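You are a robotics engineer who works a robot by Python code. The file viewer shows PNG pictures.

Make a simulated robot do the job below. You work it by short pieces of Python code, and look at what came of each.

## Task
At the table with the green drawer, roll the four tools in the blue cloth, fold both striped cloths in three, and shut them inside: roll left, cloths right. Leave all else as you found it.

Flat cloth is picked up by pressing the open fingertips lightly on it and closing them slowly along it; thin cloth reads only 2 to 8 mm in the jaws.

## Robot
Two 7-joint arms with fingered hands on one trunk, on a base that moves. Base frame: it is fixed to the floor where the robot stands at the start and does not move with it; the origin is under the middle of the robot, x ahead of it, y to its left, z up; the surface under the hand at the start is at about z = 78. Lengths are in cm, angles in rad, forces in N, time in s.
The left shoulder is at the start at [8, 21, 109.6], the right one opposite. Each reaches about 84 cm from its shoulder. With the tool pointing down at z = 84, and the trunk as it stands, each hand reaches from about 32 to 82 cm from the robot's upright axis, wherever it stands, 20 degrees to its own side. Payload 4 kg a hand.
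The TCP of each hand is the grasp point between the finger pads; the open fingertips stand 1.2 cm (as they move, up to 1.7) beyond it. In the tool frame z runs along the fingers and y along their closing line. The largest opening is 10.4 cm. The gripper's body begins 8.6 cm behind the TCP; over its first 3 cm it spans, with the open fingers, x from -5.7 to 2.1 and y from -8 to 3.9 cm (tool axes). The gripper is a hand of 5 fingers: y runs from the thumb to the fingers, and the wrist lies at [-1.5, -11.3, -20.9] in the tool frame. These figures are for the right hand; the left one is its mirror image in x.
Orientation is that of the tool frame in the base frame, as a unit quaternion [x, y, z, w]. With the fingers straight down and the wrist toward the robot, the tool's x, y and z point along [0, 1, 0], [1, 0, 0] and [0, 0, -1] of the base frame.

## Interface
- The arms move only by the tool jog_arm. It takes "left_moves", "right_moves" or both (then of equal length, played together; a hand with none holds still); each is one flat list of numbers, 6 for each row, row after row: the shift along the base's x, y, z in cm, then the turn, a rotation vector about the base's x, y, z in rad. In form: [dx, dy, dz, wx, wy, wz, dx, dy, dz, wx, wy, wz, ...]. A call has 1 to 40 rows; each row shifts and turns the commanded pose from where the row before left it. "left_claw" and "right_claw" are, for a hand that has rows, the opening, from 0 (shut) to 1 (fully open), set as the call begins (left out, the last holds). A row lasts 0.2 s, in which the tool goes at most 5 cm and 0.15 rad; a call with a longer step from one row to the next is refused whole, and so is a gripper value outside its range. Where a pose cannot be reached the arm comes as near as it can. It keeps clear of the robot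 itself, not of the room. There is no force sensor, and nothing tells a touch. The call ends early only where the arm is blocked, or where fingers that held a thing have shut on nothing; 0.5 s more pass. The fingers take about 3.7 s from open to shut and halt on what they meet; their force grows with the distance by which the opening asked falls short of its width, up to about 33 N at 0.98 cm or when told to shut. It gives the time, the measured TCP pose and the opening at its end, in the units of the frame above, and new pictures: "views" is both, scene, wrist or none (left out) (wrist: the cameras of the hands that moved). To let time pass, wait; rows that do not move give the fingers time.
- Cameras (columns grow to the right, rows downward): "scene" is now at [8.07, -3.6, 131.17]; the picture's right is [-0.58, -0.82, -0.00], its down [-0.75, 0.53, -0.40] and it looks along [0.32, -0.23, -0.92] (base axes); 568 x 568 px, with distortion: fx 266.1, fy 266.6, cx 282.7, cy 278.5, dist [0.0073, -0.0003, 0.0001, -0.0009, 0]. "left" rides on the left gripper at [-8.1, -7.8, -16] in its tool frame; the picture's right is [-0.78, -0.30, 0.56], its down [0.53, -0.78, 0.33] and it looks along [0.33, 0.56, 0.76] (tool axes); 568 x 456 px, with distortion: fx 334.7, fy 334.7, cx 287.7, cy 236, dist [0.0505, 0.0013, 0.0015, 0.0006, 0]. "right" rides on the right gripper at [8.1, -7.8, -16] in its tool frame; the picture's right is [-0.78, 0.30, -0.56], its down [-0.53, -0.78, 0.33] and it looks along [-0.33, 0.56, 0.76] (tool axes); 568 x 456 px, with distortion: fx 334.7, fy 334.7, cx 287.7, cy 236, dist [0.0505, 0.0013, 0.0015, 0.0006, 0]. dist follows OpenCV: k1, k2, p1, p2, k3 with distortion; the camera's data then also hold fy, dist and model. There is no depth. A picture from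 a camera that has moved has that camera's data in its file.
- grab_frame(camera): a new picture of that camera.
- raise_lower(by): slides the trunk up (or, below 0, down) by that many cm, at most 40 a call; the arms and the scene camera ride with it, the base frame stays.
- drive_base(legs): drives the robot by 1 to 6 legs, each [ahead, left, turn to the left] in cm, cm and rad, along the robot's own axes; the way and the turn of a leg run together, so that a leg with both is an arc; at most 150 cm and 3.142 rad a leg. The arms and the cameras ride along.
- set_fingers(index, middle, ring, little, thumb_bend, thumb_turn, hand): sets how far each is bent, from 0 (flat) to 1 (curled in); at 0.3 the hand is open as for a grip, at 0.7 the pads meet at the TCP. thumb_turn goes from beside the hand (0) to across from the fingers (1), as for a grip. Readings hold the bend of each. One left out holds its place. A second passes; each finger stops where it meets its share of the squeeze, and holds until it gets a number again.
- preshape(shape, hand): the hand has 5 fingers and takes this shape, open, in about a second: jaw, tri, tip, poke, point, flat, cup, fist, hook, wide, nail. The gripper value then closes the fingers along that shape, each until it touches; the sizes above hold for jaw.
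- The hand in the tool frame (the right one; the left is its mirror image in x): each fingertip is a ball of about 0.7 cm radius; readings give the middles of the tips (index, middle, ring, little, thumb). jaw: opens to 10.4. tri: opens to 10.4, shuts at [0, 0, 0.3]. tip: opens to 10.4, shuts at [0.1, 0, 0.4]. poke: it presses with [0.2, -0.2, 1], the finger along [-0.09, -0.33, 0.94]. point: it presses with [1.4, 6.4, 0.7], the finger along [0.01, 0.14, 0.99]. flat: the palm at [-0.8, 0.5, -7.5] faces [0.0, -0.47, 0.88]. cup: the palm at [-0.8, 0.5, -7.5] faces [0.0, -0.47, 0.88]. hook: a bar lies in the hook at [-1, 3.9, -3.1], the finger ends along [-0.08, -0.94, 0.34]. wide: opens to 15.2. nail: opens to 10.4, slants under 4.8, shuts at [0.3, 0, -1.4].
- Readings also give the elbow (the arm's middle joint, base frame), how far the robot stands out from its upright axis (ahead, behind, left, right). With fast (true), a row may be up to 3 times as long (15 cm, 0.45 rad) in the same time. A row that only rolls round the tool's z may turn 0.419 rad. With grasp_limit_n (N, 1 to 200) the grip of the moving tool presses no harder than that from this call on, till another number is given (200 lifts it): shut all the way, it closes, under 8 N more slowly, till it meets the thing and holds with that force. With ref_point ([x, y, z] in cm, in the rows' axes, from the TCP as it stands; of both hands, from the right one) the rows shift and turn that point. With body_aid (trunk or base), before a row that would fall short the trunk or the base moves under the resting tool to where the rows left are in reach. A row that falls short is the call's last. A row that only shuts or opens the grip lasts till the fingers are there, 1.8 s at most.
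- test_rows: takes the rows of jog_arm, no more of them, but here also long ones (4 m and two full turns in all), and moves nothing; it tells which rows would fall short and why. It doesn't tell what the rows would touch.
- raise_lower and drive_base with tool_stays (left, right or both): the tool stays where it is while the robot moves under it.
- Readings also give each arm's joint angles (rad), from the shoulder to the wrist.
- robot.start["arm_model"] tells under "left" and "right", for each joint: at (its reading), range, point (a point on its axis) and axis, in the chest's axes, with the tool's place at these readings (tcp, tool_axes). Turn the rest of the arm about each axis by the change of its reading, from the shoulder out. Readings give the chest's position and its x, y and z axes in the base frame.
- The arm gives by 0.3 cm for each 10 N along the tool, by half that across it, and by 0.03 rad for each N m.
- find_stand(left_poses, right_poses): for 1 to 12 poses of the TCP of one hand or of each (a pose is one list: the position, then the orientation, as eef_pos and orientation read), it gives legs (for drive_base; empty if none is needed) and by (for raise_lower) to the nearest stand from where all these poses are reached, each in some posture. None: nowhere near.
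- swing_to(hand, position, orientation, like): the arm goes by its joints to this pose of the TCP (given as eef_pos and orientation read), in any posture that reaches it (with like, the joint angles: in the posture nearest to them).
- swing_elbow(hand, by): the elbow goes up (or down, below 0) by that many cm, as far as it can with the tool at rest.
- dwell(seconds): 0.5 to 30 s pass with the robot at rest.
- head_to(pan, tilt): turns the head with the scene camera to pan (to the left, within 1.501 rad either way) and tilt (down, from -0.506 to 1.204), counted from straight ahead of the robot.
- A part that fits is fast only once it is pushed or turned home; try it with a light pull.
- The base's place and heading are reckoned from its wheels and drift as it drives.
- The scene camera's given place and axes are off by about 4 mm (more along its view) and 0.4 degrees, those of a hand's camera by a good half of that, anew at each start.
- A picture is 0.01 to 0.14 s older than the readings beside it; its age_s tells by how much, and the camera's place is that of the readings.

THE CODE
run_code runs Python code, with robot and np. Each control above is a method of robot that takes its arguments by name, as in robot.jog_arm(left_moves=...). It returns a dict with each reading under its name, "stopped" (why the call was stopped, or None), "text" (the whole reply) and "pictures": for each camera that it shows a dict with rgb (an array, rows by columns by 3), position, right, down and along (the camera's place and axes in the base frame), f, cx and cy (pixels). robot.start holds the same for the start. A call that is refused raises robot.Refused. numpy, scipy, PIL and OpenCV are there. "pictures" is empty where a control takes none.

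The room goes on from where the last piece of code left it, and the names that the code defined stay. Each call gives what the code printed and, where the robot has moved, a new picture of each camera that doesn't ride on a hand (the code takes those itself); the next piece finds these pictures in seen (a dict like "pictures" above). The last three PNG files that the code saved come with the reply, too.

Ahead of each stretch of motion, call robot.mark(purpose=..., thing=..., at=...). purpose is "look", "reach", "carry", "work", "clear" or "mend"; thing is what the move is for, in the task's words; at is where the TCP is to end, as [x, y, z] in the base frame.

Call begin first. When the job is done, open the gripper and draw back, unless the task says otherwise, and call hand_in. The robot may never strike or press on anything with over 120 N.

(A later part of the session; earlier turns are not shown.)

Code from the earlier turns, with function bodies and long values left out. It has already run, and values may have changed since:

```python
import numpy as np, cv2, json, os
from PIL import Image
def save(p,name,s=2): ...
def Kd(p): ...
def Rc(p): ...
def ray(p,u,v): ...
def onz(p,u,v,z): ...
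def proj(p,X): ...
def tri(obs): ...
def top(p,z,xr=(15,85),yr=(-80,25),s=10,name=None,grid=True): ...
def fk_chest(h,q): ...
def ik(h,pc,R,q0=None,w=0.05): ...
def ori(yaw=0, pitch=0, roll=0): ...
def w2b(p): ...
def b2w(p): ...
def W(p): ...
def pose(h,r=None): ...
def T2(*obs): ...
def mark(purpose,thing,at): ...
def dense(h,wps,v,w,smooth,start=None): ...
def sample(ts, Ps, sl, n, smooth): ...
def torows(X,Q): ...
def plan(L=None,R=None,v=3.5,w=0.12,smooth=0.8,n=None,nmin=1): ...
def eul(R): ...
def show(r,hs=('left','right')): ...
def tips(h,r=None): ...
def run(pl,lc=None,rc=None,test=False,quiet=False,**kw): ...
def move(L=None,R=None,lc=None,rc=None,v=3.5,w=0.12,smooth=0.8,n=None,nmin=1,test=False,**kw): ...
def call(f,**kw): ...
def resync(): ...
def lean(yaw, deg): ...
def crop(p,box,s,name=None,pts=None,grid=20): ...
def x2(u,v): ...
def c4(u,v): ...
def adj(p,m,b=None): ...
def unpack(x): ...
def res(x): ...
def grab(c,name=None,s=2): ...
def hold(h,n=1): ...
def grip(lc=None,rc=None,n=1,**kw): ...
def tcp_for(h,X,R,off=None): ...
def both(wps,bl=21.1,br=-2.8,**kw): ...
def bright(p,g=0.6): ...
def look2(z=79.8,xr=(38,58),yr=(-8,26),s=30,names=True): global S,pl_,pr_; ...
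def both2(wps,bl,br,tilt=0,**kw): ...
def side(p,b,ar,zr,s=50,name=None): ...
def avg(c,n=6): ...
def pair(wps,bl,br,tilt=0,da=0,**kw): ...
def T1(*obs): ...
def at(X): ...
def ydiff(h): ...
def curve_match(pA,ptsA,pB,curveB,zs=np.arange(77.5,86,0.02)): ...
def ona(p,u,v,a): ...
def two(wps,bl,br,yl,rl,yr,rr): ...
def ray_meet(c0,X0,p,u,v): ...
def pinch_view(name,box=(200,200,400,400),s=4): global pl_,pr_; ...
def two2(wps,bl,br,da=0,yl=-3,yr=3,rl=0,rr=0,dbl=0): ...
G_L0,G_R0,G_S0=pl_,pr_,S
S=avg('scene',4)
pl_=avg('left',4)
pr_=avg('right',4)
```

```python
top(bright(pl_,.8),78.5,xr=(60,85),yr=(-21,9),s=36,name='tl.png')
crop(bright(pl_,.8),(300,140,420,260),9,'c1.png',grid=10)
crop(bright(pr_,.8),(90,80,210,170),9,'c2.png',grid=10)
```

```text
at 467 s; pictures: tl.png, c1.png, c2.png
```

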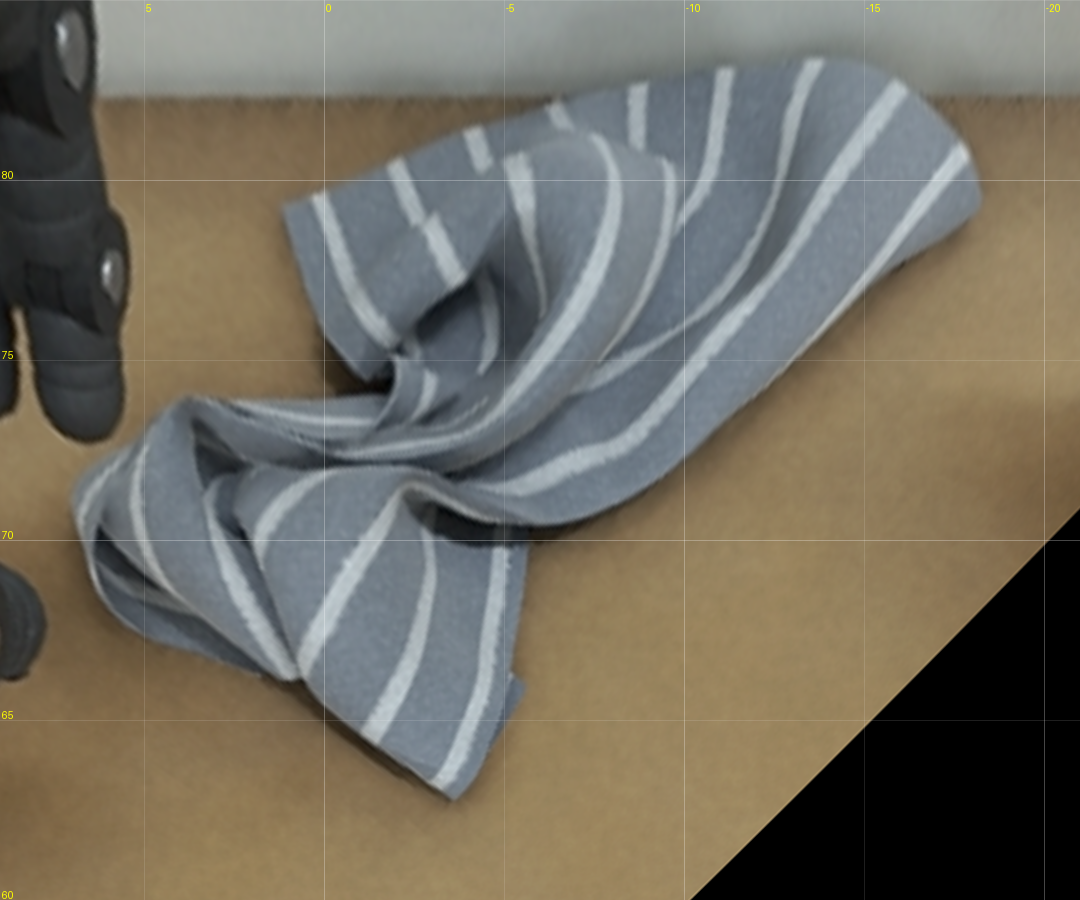

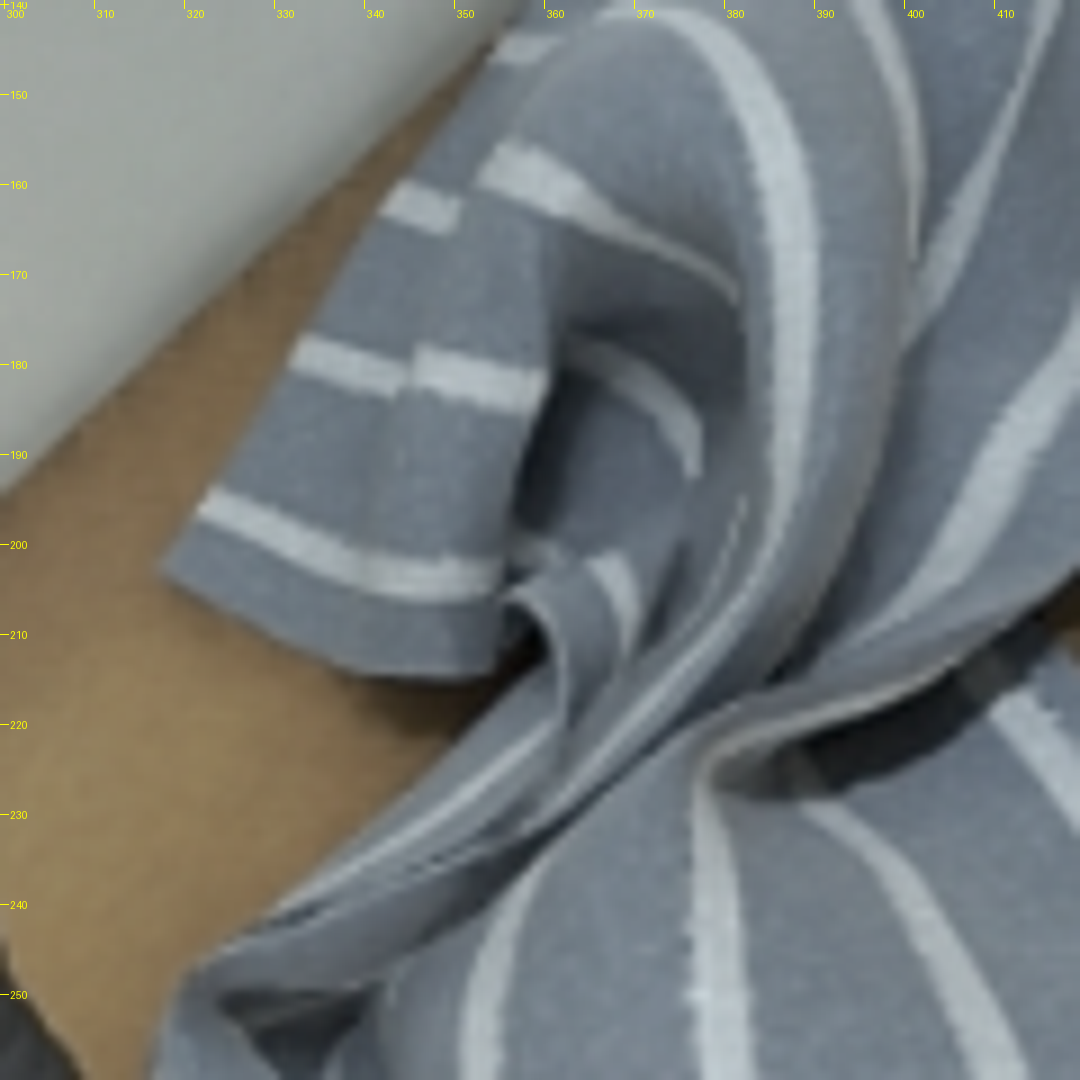

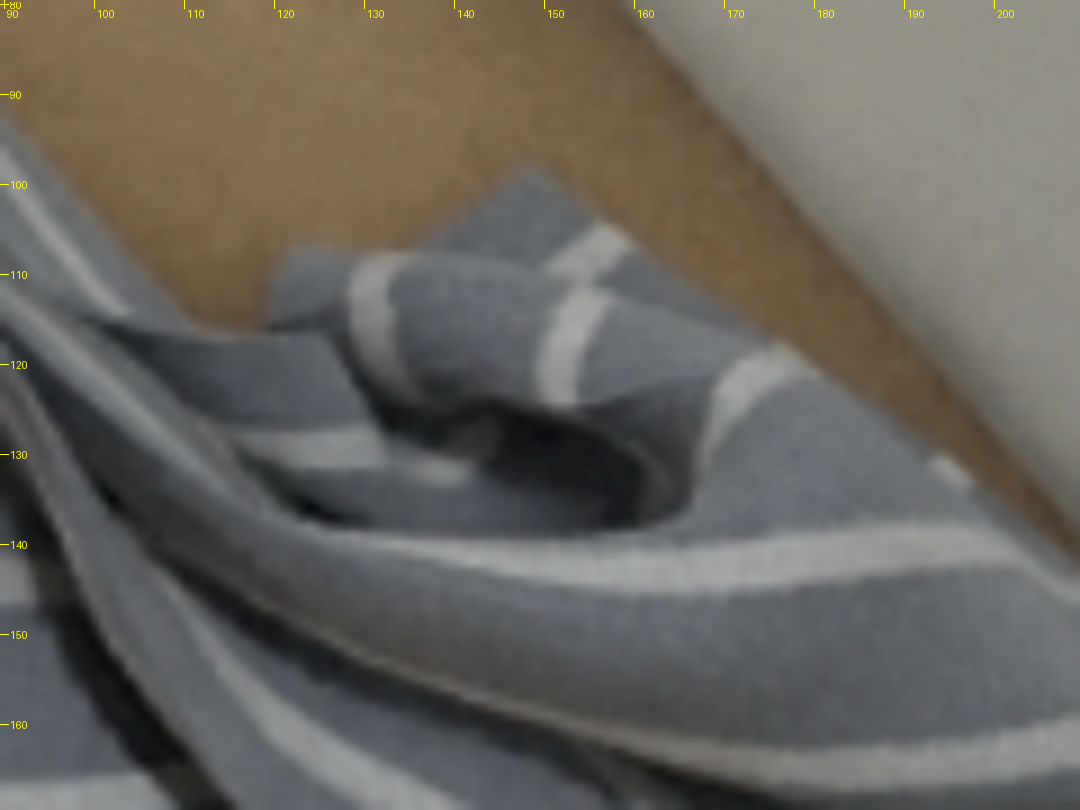

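```python
print('P',T1((pl_,317.3,202.7),(pr_,148.7,97)))
print('stripe1 end',T1((pl_,322.5,195.3),(pr_,157.7,105.7)))
print('apex edge',T1((pl_,348,214.6),(pr_,122,106.7)))
print('apex edge2',T1((pl_,354.3,213),(pr_,119.3,115)))
print('apex s1',T1((pl_,349,204.3),(pr_,131,110)))
print('apex s2',T1((pl_,352,181.5),(pr_,152.5,116)))
print('next fold',T1((pl_,356,206),(pr_,125.5,117)))
for z in [78.5,79,79.5,80,80.5,81]:
    print(z,[onz(pl_,u,v,z).round(1)[:2].tolist() for u,v in [(338,213),(346,214.6),(354.3,213),(356,206),(361,220)]])
crop(bright(S,.8),(195,225,245,265),20,'c1.png',grid=10)
```

```text
P (array([79.28,  1.15, 78.56]), [[-0.4, -0.4], [-0.4, 0.3]])
stripe1 end (array([79.86,  0.18, 78.2 ]), [[0.0, -0.0], [-0.0, -0.0]])
apex edge (array([74.05, -0.75, 80.07]), [[-2.2, -2.4], [-2.7, 2.0]])
apex edge2 (array([73.56, -1.32, 79.89]), [[-0.8, -0.8], [-1.0, 0.7]])
apex s1 (array([74.49, -1.5 , 80.43]), [[-1.2, -1.3], [-1.5, 1.2]])
apex s2 (array([75.47, -3.2 , 81.33]), [[-0.1, -0.1], [-0.1, 0.1]])
next fold (array([73.74, -1.9 , 80.24]), [[-0.5, -0.5], [-0.6, 0.4]])
78.5 [[76.0, 0.0], [75.1, -0.5], [74.5, -1.3], [75.1, -1.9], [73.3, -1.3]]
79 [[75.6, -0.0], [74.7, -0.5], [74.1, -1.3], [74.7, -1.9], [72.9, -1.3]]
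79.5 [[75.1, -0.0], [74.3, -0.6], [73.7, -1.3], [74.3, -1.9], [72.5, -1.4]]
80 [[74.7, -0.1], [73.9, -0.6], [73.3, -1.3], [73.9, -1.9], [72.1, -1.4]]
80.5 [[74.3, -0.1], [73.5, -0.6], [72.9, -1.4], [73.4, -1.9], [71.8, -1.4]]
81 [[73.9, -0.2], [73.0, -0.7], [72.5, -1.4], [73.0, -1.9], [71.4, -1.4]]
at 467 s; pictures: c1.png
```

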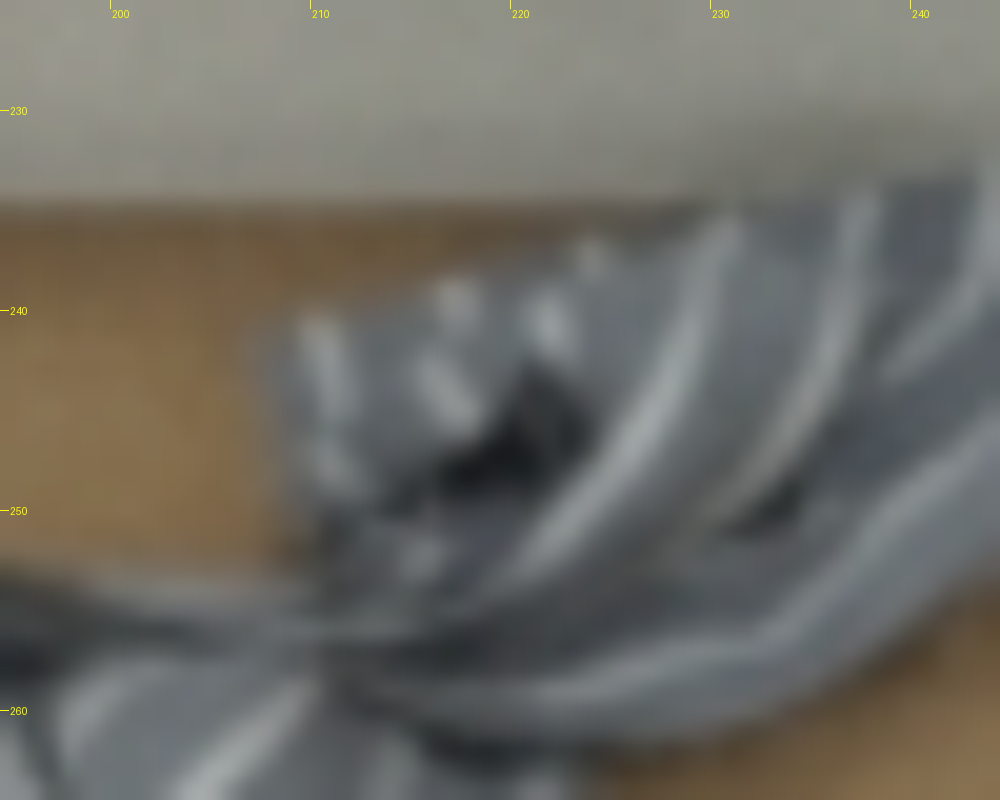

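```python
mark('reach','grey striped cloth',(77.5,-1.25,78.9))
RP=ori(30,4,0)
r=move(L=[((73.5,0.2,88.5),ori(22,5,0)),((77.6,-1.15,83.0),RP,2.5)],lc=1.75)
print(tips('left'))
pl_=avg('left',3); pr_=avg('right',3)
t=tips('left'); 
crop(bright(pl_,.8),(200,200,400,400),5,'c1.png',pts=[(x,y,78.5,0.5) for x,y,z in t[[0,1,4]]])
save(bright(pl_,.8),'left.png')
crop(bright(pr_,.8),(40,0,280,200),4,'c2.png',pts=[(x,y,78.5,0.5) for x,y,z in t[[0,1,4]]])
```

```text
left at [77.7  -1.14 82.93] cmd-err [ 0.1   0.01 -0.07] ypr [30.1  4.2 -0.1] rot-err 0.005 gap 1.76 tri elbow [ 36.  -4. 100.] q [-0.05  0.84 -0.03  0.77 -0.43 -1.02  0.72]
t 469.2 stopped None chest [  7.1 -24.  121.6]
[[79.59 -1.17 82.63]
 [78.7   0.48 82.61]
 [75.5   0.52 88.44]
 [74.8   1.41 89.03]
 [76.28 -1.93 82.47]]
at 469 s; pictures: scene, c1.png, left.png, c2.png
```

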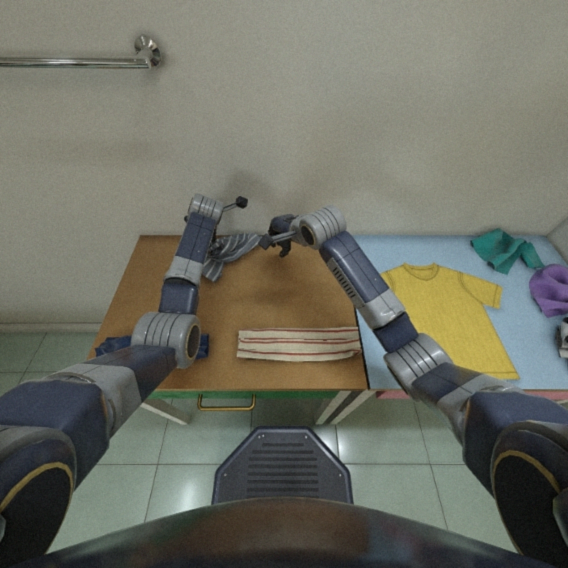

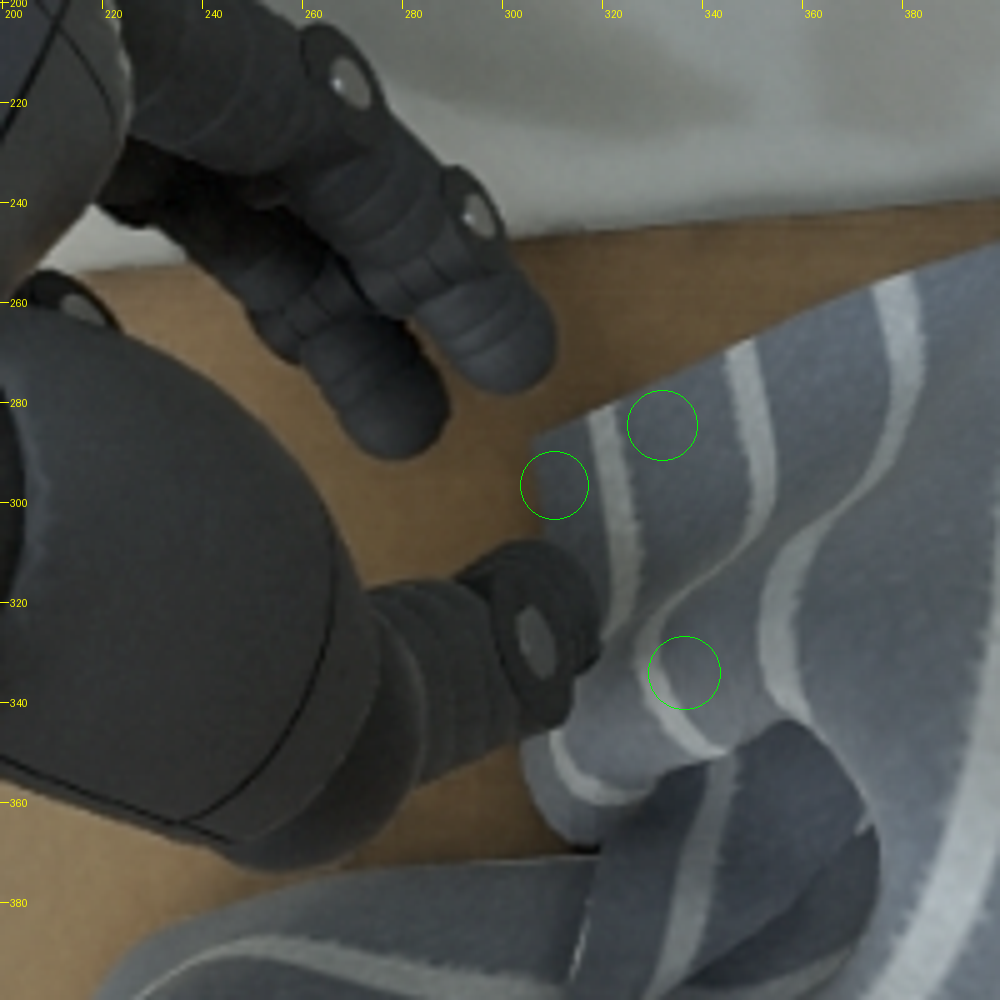

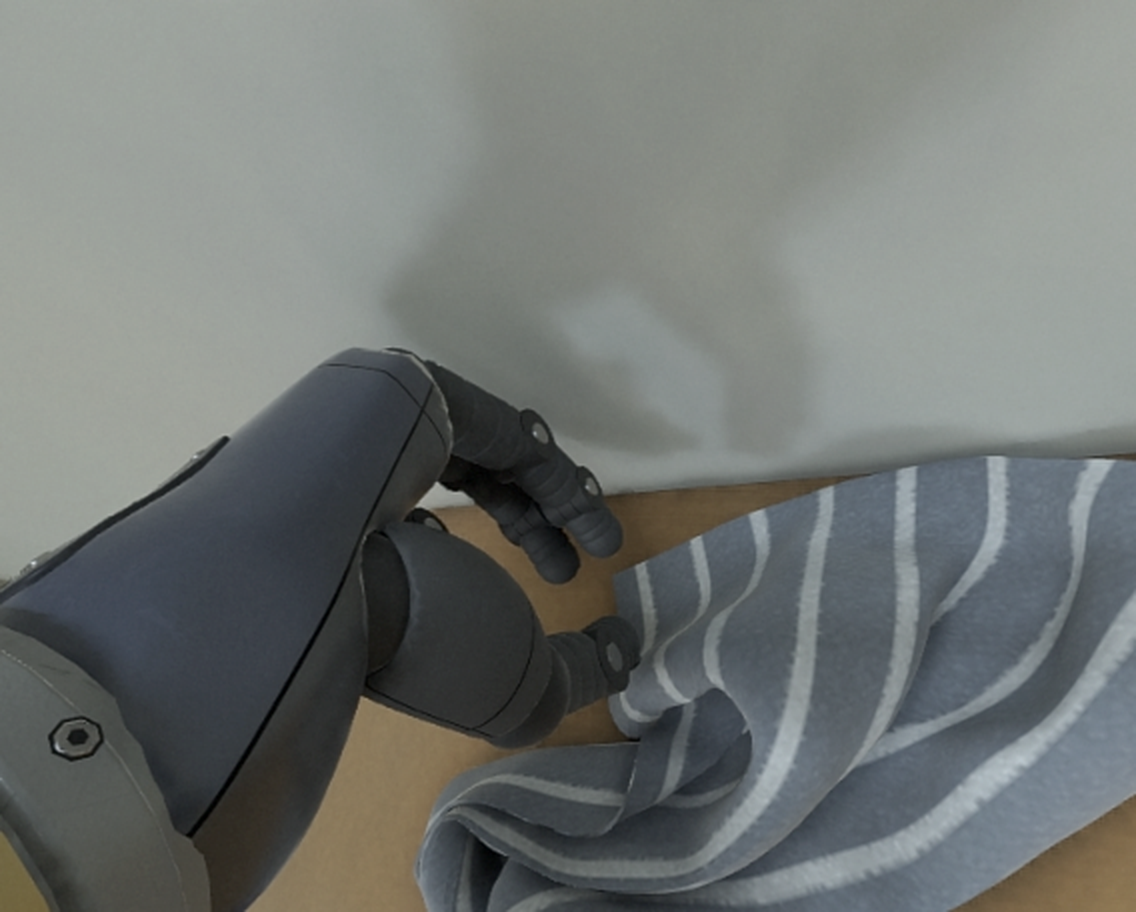

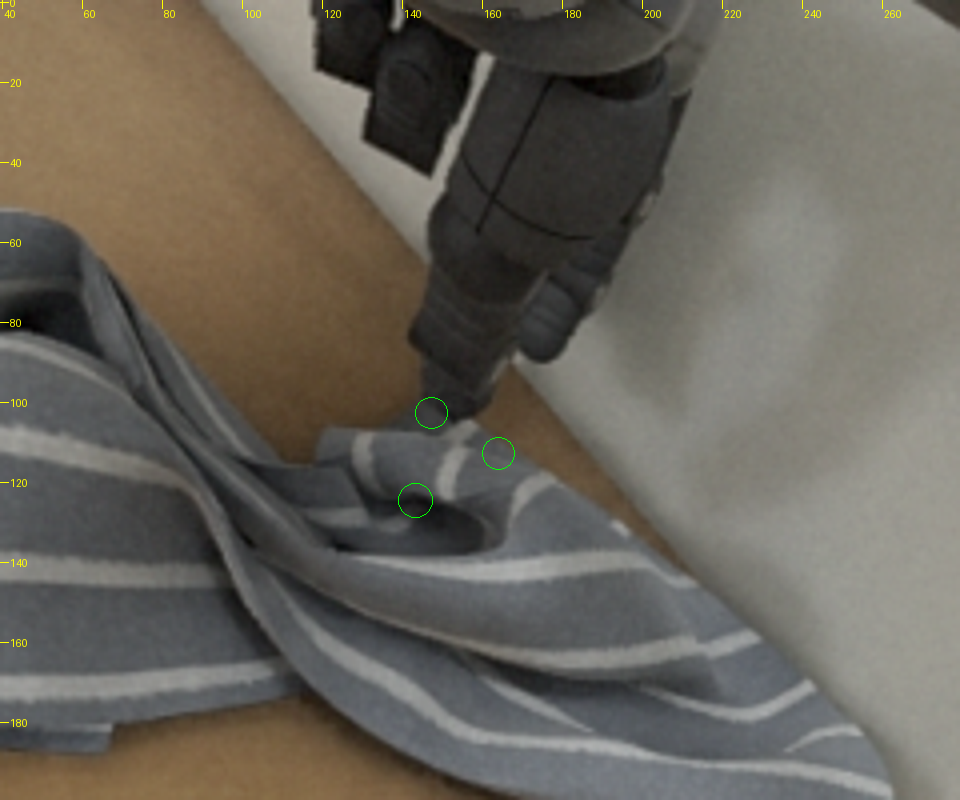

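```python
r=move(L=[((77.65,-1.1,80.5),RP,1.5),((77.45,-1.25,78.85),RP,0.8)])
a=grab('left')
r=grip(lc=0,n=7,grasp_limit_n=6); print(ydiff('left'))
pl_=grab('left')
A=crop(bright(a,.8),(230,220,390,380),4); B=crop(bright(pl_,.8),(230,220,390,380),4)
Image.fromarray(np.hstack([np.array(A),np.array(B)])).save('c1.png')
```

```text
left at [77.68 -1.35 79.39] cmd-err [ 0.23 -0.1   0.54] ypr [29.9  4.2 -0. ] rot-err 0.004 gap 1.81 tri elbow [ 36.  -4. 100.] q [-0.05  0.84 -0.04  0.65 -0.46 -0.92  0.78]
t 470.9 stopped None chest [  6.9 -24.1 121.6]
left at [77.73 -1.38 79.42] cmd-err [ 0.28 -0.13  0.57] ypr [29.9  4.4 -0.1] rot-err 0.007 gap 0.0 tri elbow [ 36.  -4. 100.] q [-0.05  0.84 -0.04  0.65 -0.46 -0.92  0.79]
t 473.2 stopped None chest [  6.9 -24.1 121.6]
0.53
at 473 s; pictures: scene, c1.png
```

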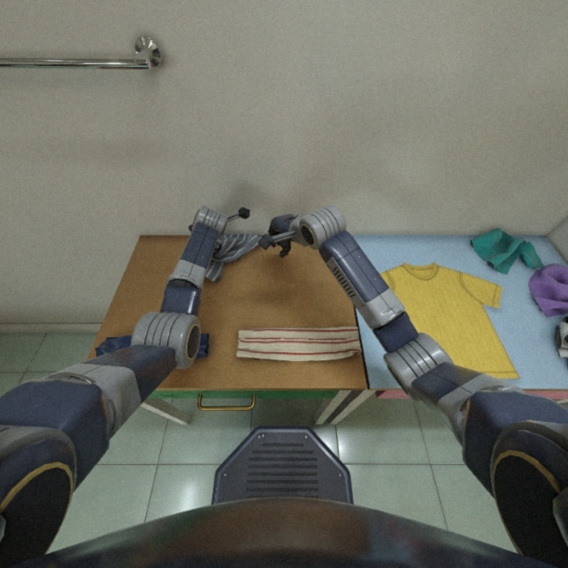

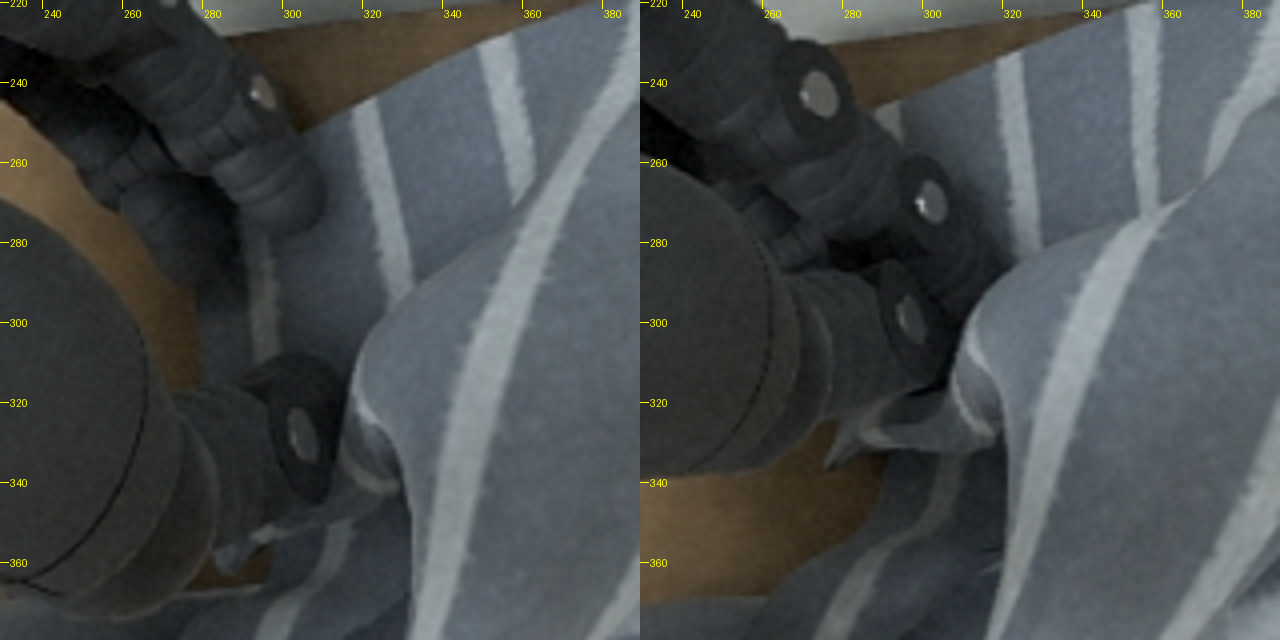

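```python
print(tips('left'))
pl_=avg('left',3); pr_=avg('right',3); S=avg('scene',3)
save(bright(pl_,.7),'left.png')
crop(bright(pr_,.7),(80,40,240,170),7,'c2.png',grid=10)
print([onz(pl_,u,v,78.4).round(1) for u,v in [(292,245),(321,233),(354,219)]])
```

```text
[[78.2  -2.11 79.13]
 [77.51 -0.52 78.93]
 [75.57  0.17 85.72]
 [74.88  1.16 86.3 ]
 [77.34 -1.47 78.92]]
[array([81.4,  0. , 78.4]), array([82. , -2.1, 78.4]), array([82.7, -4.4, 78.4])]
at 473 s; pictures: left.png, c2.png
```

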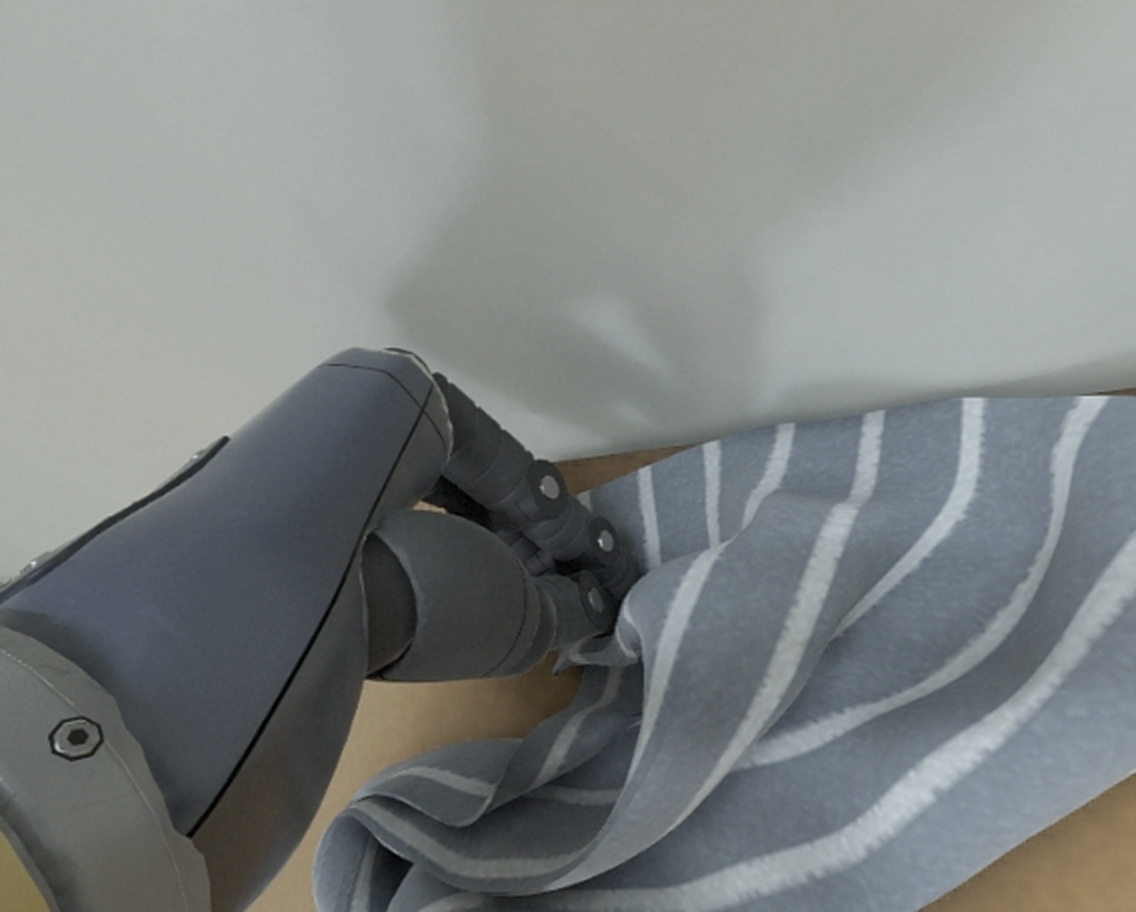

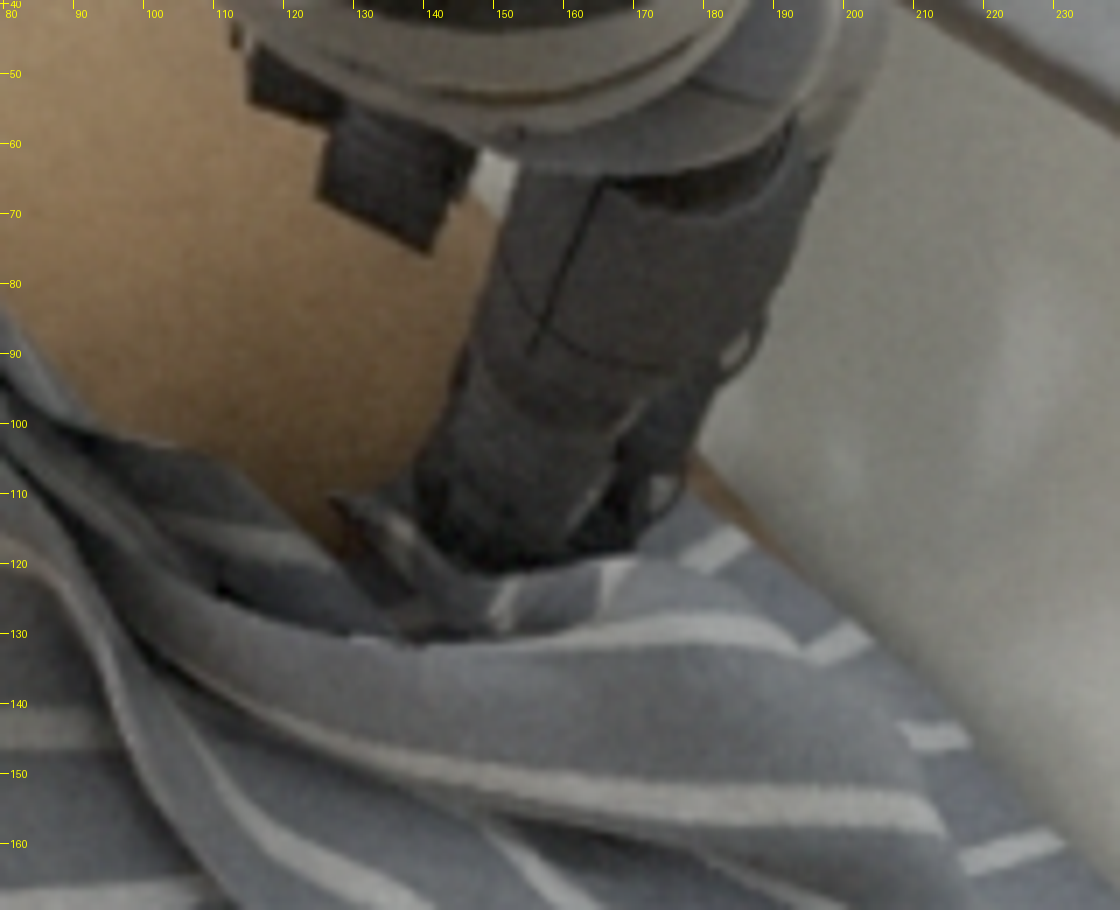

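```python
mark('mend','grey striped cloth',(76.2,-1.0,78.85))
r=move(L=[((76.2,-1.0,78.85),RP,0.3)],lc=1.8)
print(tips('left'))
pl_=avg('left',3); pr_=avg('right',3)
crop(bright(pl_,.7),(220,200,400,380),5,'c1.png')
crop(bright(pr_,.7),(80,40,240,170),7,'c2.png',grid=10)
```

```text
left at [76.51 -1.08 79.21] cmd-err [ 0.31 -0.08  0.36] ypr [30.   4.3 -0.1] rot-err 0.006 gap 1.35 tri elbow [34. -4. 99.] q [-0.05  0.78 -0.03  0.75 -0.45 -0.95  0.76]
t 475.5 stopped None chest [  7.  -24.1 121.6]
[[77.96 -1.2  78.85]
 [77.3   0.27 78.95]
 [74.21  0.52 85.24]
 [73.64  1.46 85.72]
 [75.72 -1.6  78.97]]
at 475 s; pictures: scene, c1.png, c2.png
```

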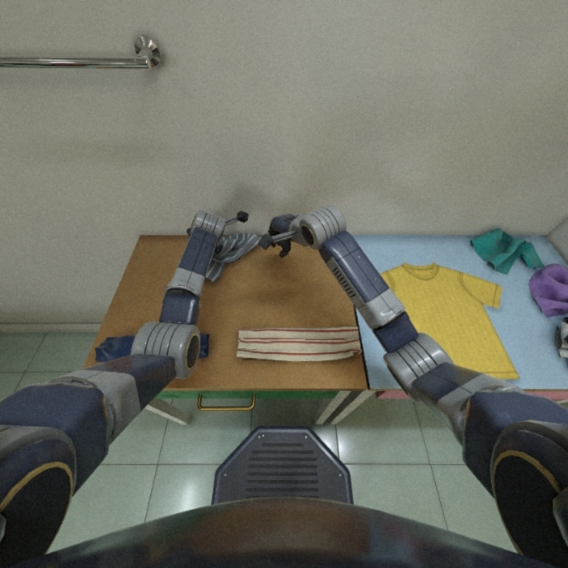

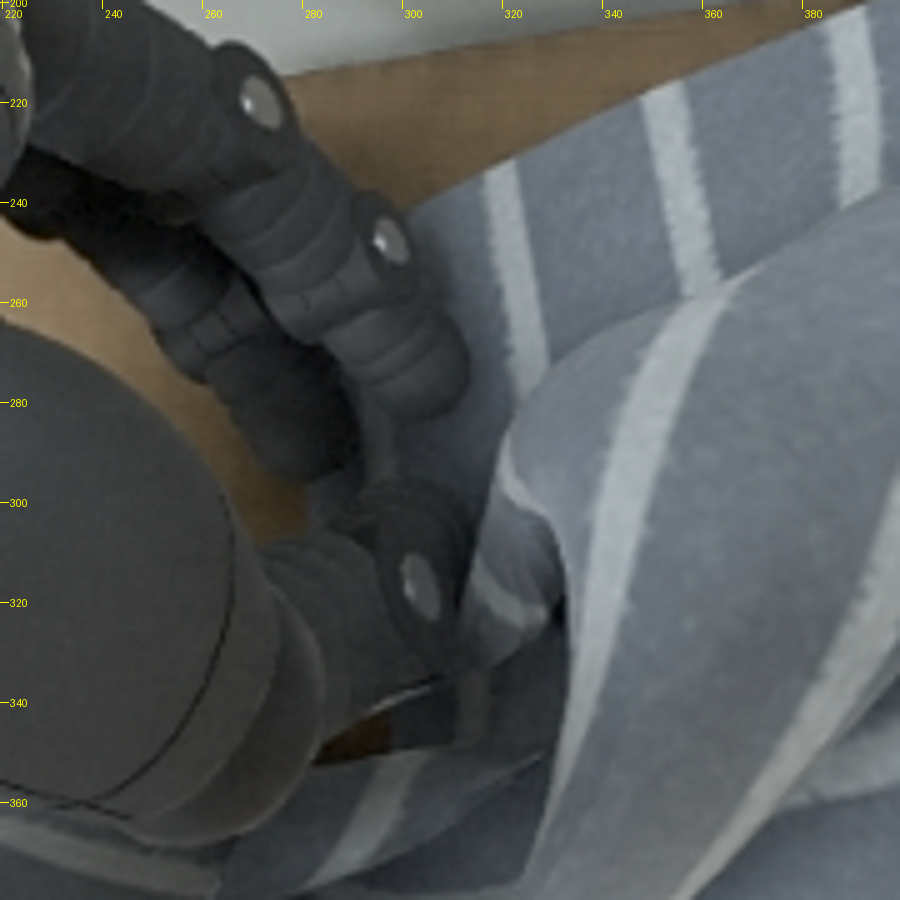

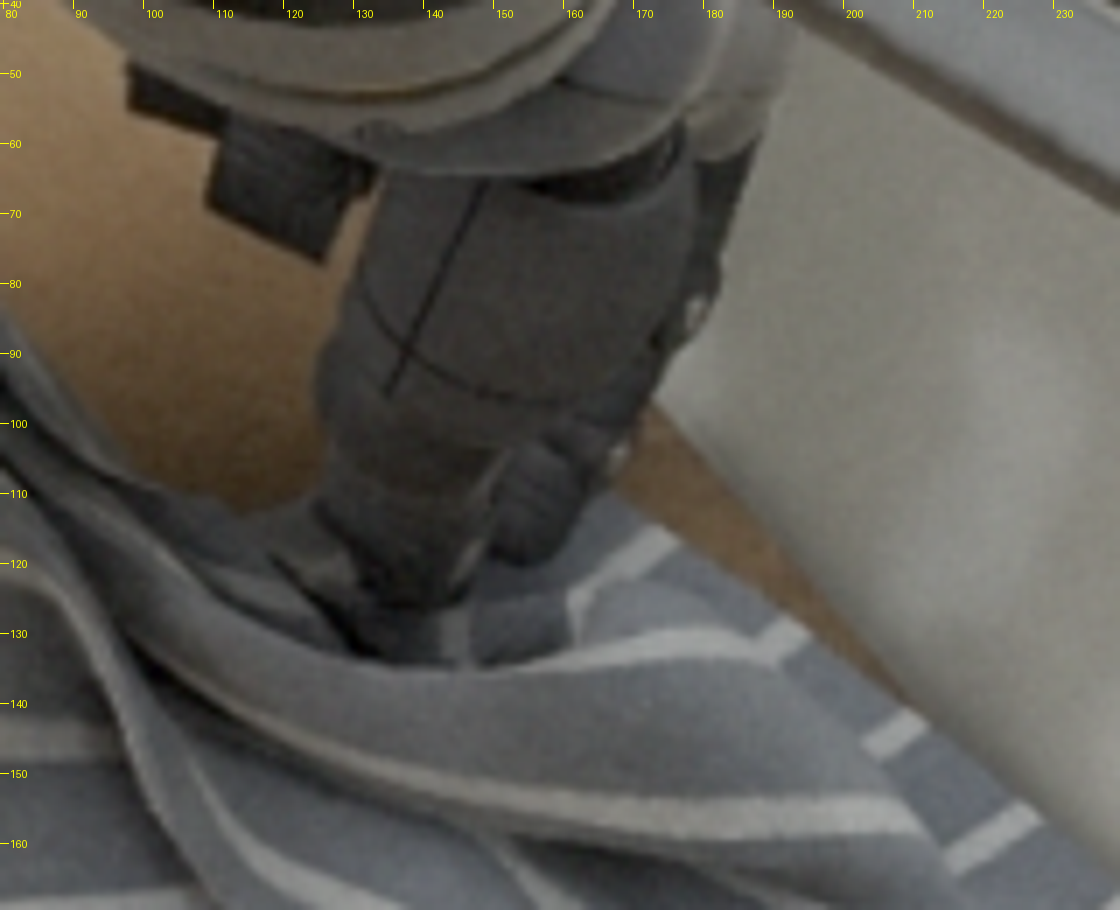

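```python
RP0=ori(30,-1,0)
r=move(L=[((76.2,-1.1,78.9),RP0)],lc=2.5,n=3)
print(tips('left'))
a=grab('left')
r=grip(lc=0,n=7,grasp_limit_n=6); print(ydiff('left')); print(tips('left'))
pl_=grab('left'); pr_=grab('right')
A=crop(bright(a,.7),(230,220,390,380),4); B=crop(bright(pl_,.7),(230,220,390,380),4)
Image.fromarray(np.hstack([np.array(A),np.array(B)])).save('c1.png')
crop(bright(pr_,.7),(80,40,240,170),7,'c2.png',grid=10)
```

```text
left at [76.5  -1.14 79.28] cmd-err [ 0.3  -0.04  0.38] ypr [30.1 -0.6 -0.2] rot-err 0.008 gap 2.41 tri elbow [ 36.  -4. 100.] q [-0.04  0.84 -0.01  0.67 -0.39 -0.99  0.7 ]
t 476.6 stopped None chest [  7.  -24.  121.6]
[[78.41 -0.95 78.77]
 [77.71  0.52 78.91]
 [74.69  0.69 84.91]
 [73.95  1.55 85.46]
 [74.97 -2.05 79.08]]
left at [76.49 -1.22 79.42] cmd-err [ 0.29 -0.12  0.52] ypr [30.1 -0.6 -0.2] rot-err 0.008 gap 0.0 tri elbow [ 36.  -4. 100.] q [-0.04  0.84 -0.01  0.67 -0.39 -1.    0.7 ]
t 479.4 stopped None chest [  7.  -24.1 121.6]
1.41
[[77.2  -1.88 79.05]
 [76.3  -0.35 78.9 ]
 [74.77  0.78 86.03]
 [74.23  1.84 86.35]
 [75.48 -1.73 78.92]]
at 479 s; pictures: scene, c1.png, c2.png
```

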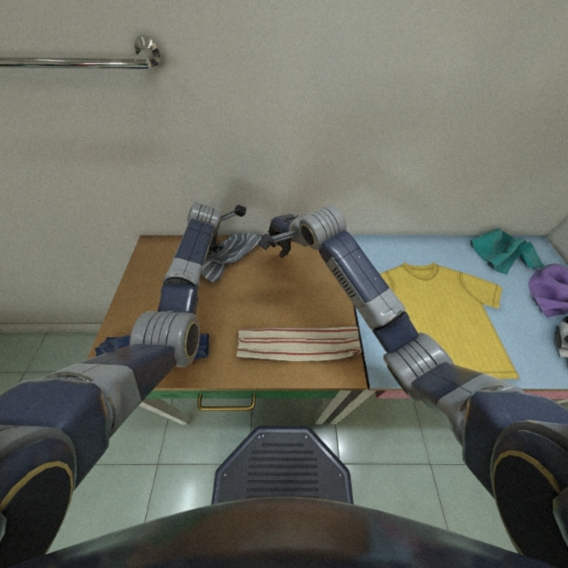

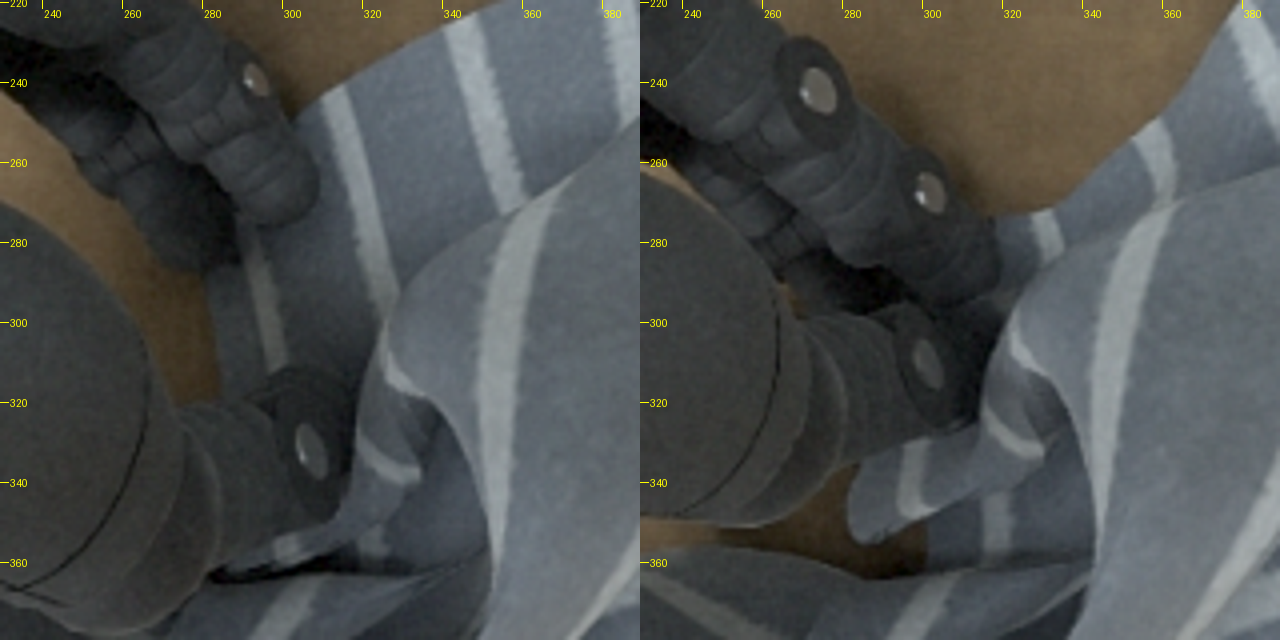

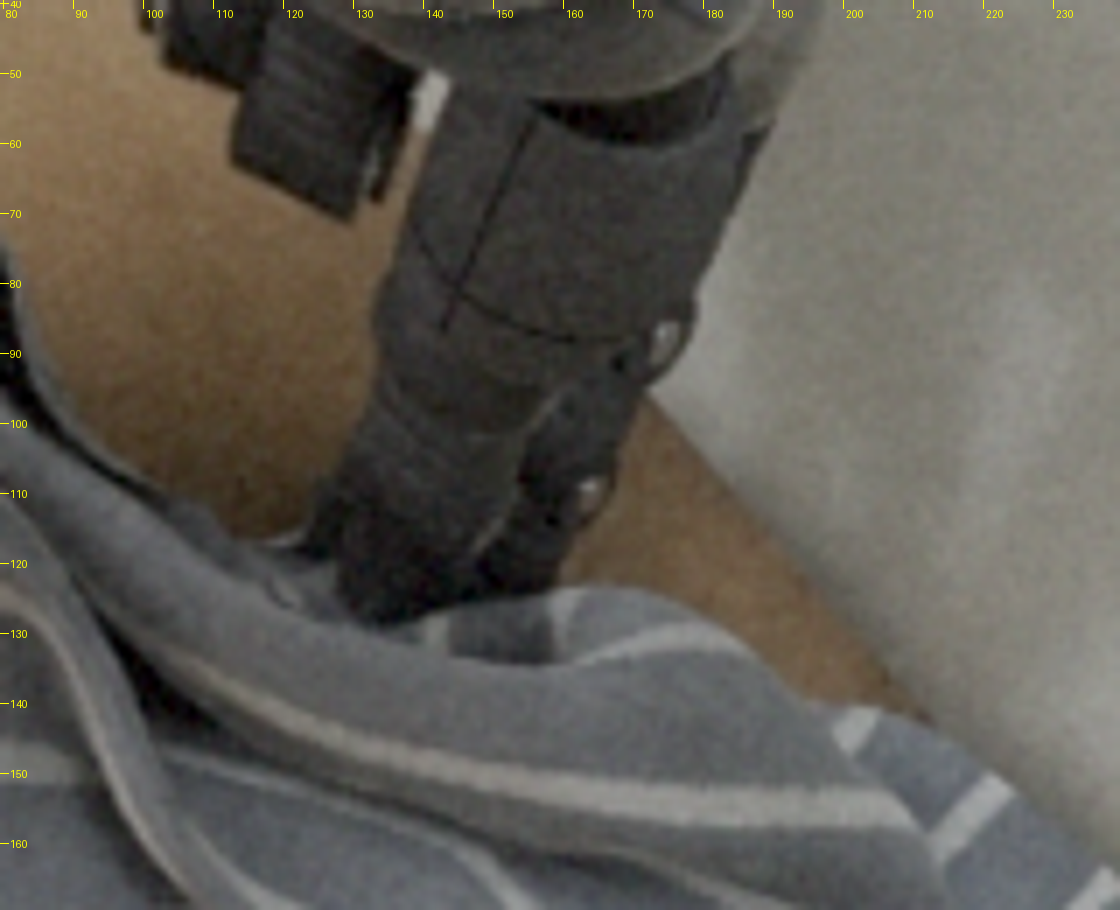

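```python
Lw=[((76,-1.3,83),ori(28,2,0),1.5),((73,-3.5,95),ori(15,12,0)),((65,-11,110),ori(-5,25,0))]
Rw=[((63,-31,90),ori(0,0,50))]
r=move(L=Lw,R=Rw,v=2.5,test=True)
```

```text
17 rows: every row is in reach
left fingertips at the last pose, as now bent (base frame): [[57.5, -33.4, 109.7], [58.3, -31.8, 109.6], [55.6, -28.8, 115.6], [55.9, -27.7, 116.1], [56.8, -32.0, 109.0]]
right fingertips at the last pose, as now bent (base frame): [[50.8, -50.3, 90.4], [50.5, -51.5, 89.0], [46.2, -55.9, 91.7], [45.6, -56.9, 91.2], [47.1, -49.7, 89.8]]
at 479 s; pictures: scene
```

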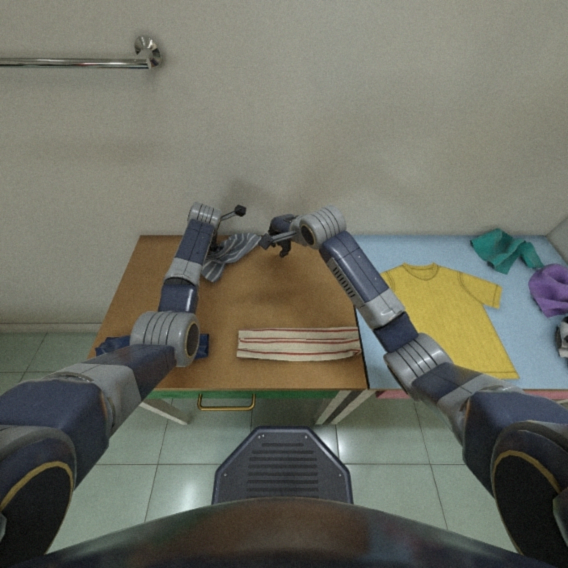

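```python
mark('work','grey striped cloth',(65,-11,110))
r=move(L=Lw,R=Rw,v=2.5,rc=2.4); print(ydiff('left'))
pl_=avg('left',2); pr_=avg('right',2); S=avg('scene',2)
save(bright(pl_,.8),'left.png'); save(bright(pr_,.8),'right.png'); crop(S,(170,120,350,330),5,'c1.png')
```

```text
left at [ 65.07 -11.07 109.97] cmd-err [ 0.07 -0.07 -0.03] ypr [-5.1 25.1  0.1] rot-err 0.004 gap 0.0 tri elbow [33. -4. 98.] q [-0.08  0.7  -0.09  1.9  -0.03 -1.52  0.08]
right at [ 63.07 -31.    89.95] cmd-err [ 0.07  0.   -0.05] ypr [ 0.1  0.1 49.7] rot-err 0.006 gap 2.42 tri elbow [ 23. -49.  93.] q [ 0.35  0.37 -0.36  1.48  0.87 -1.08  0.23]
t 483.7 stopped None chest [  7.  -24.1 121.6]
1.06
at 485 s; pictures: scene, left.png, right.png, c1.png
```

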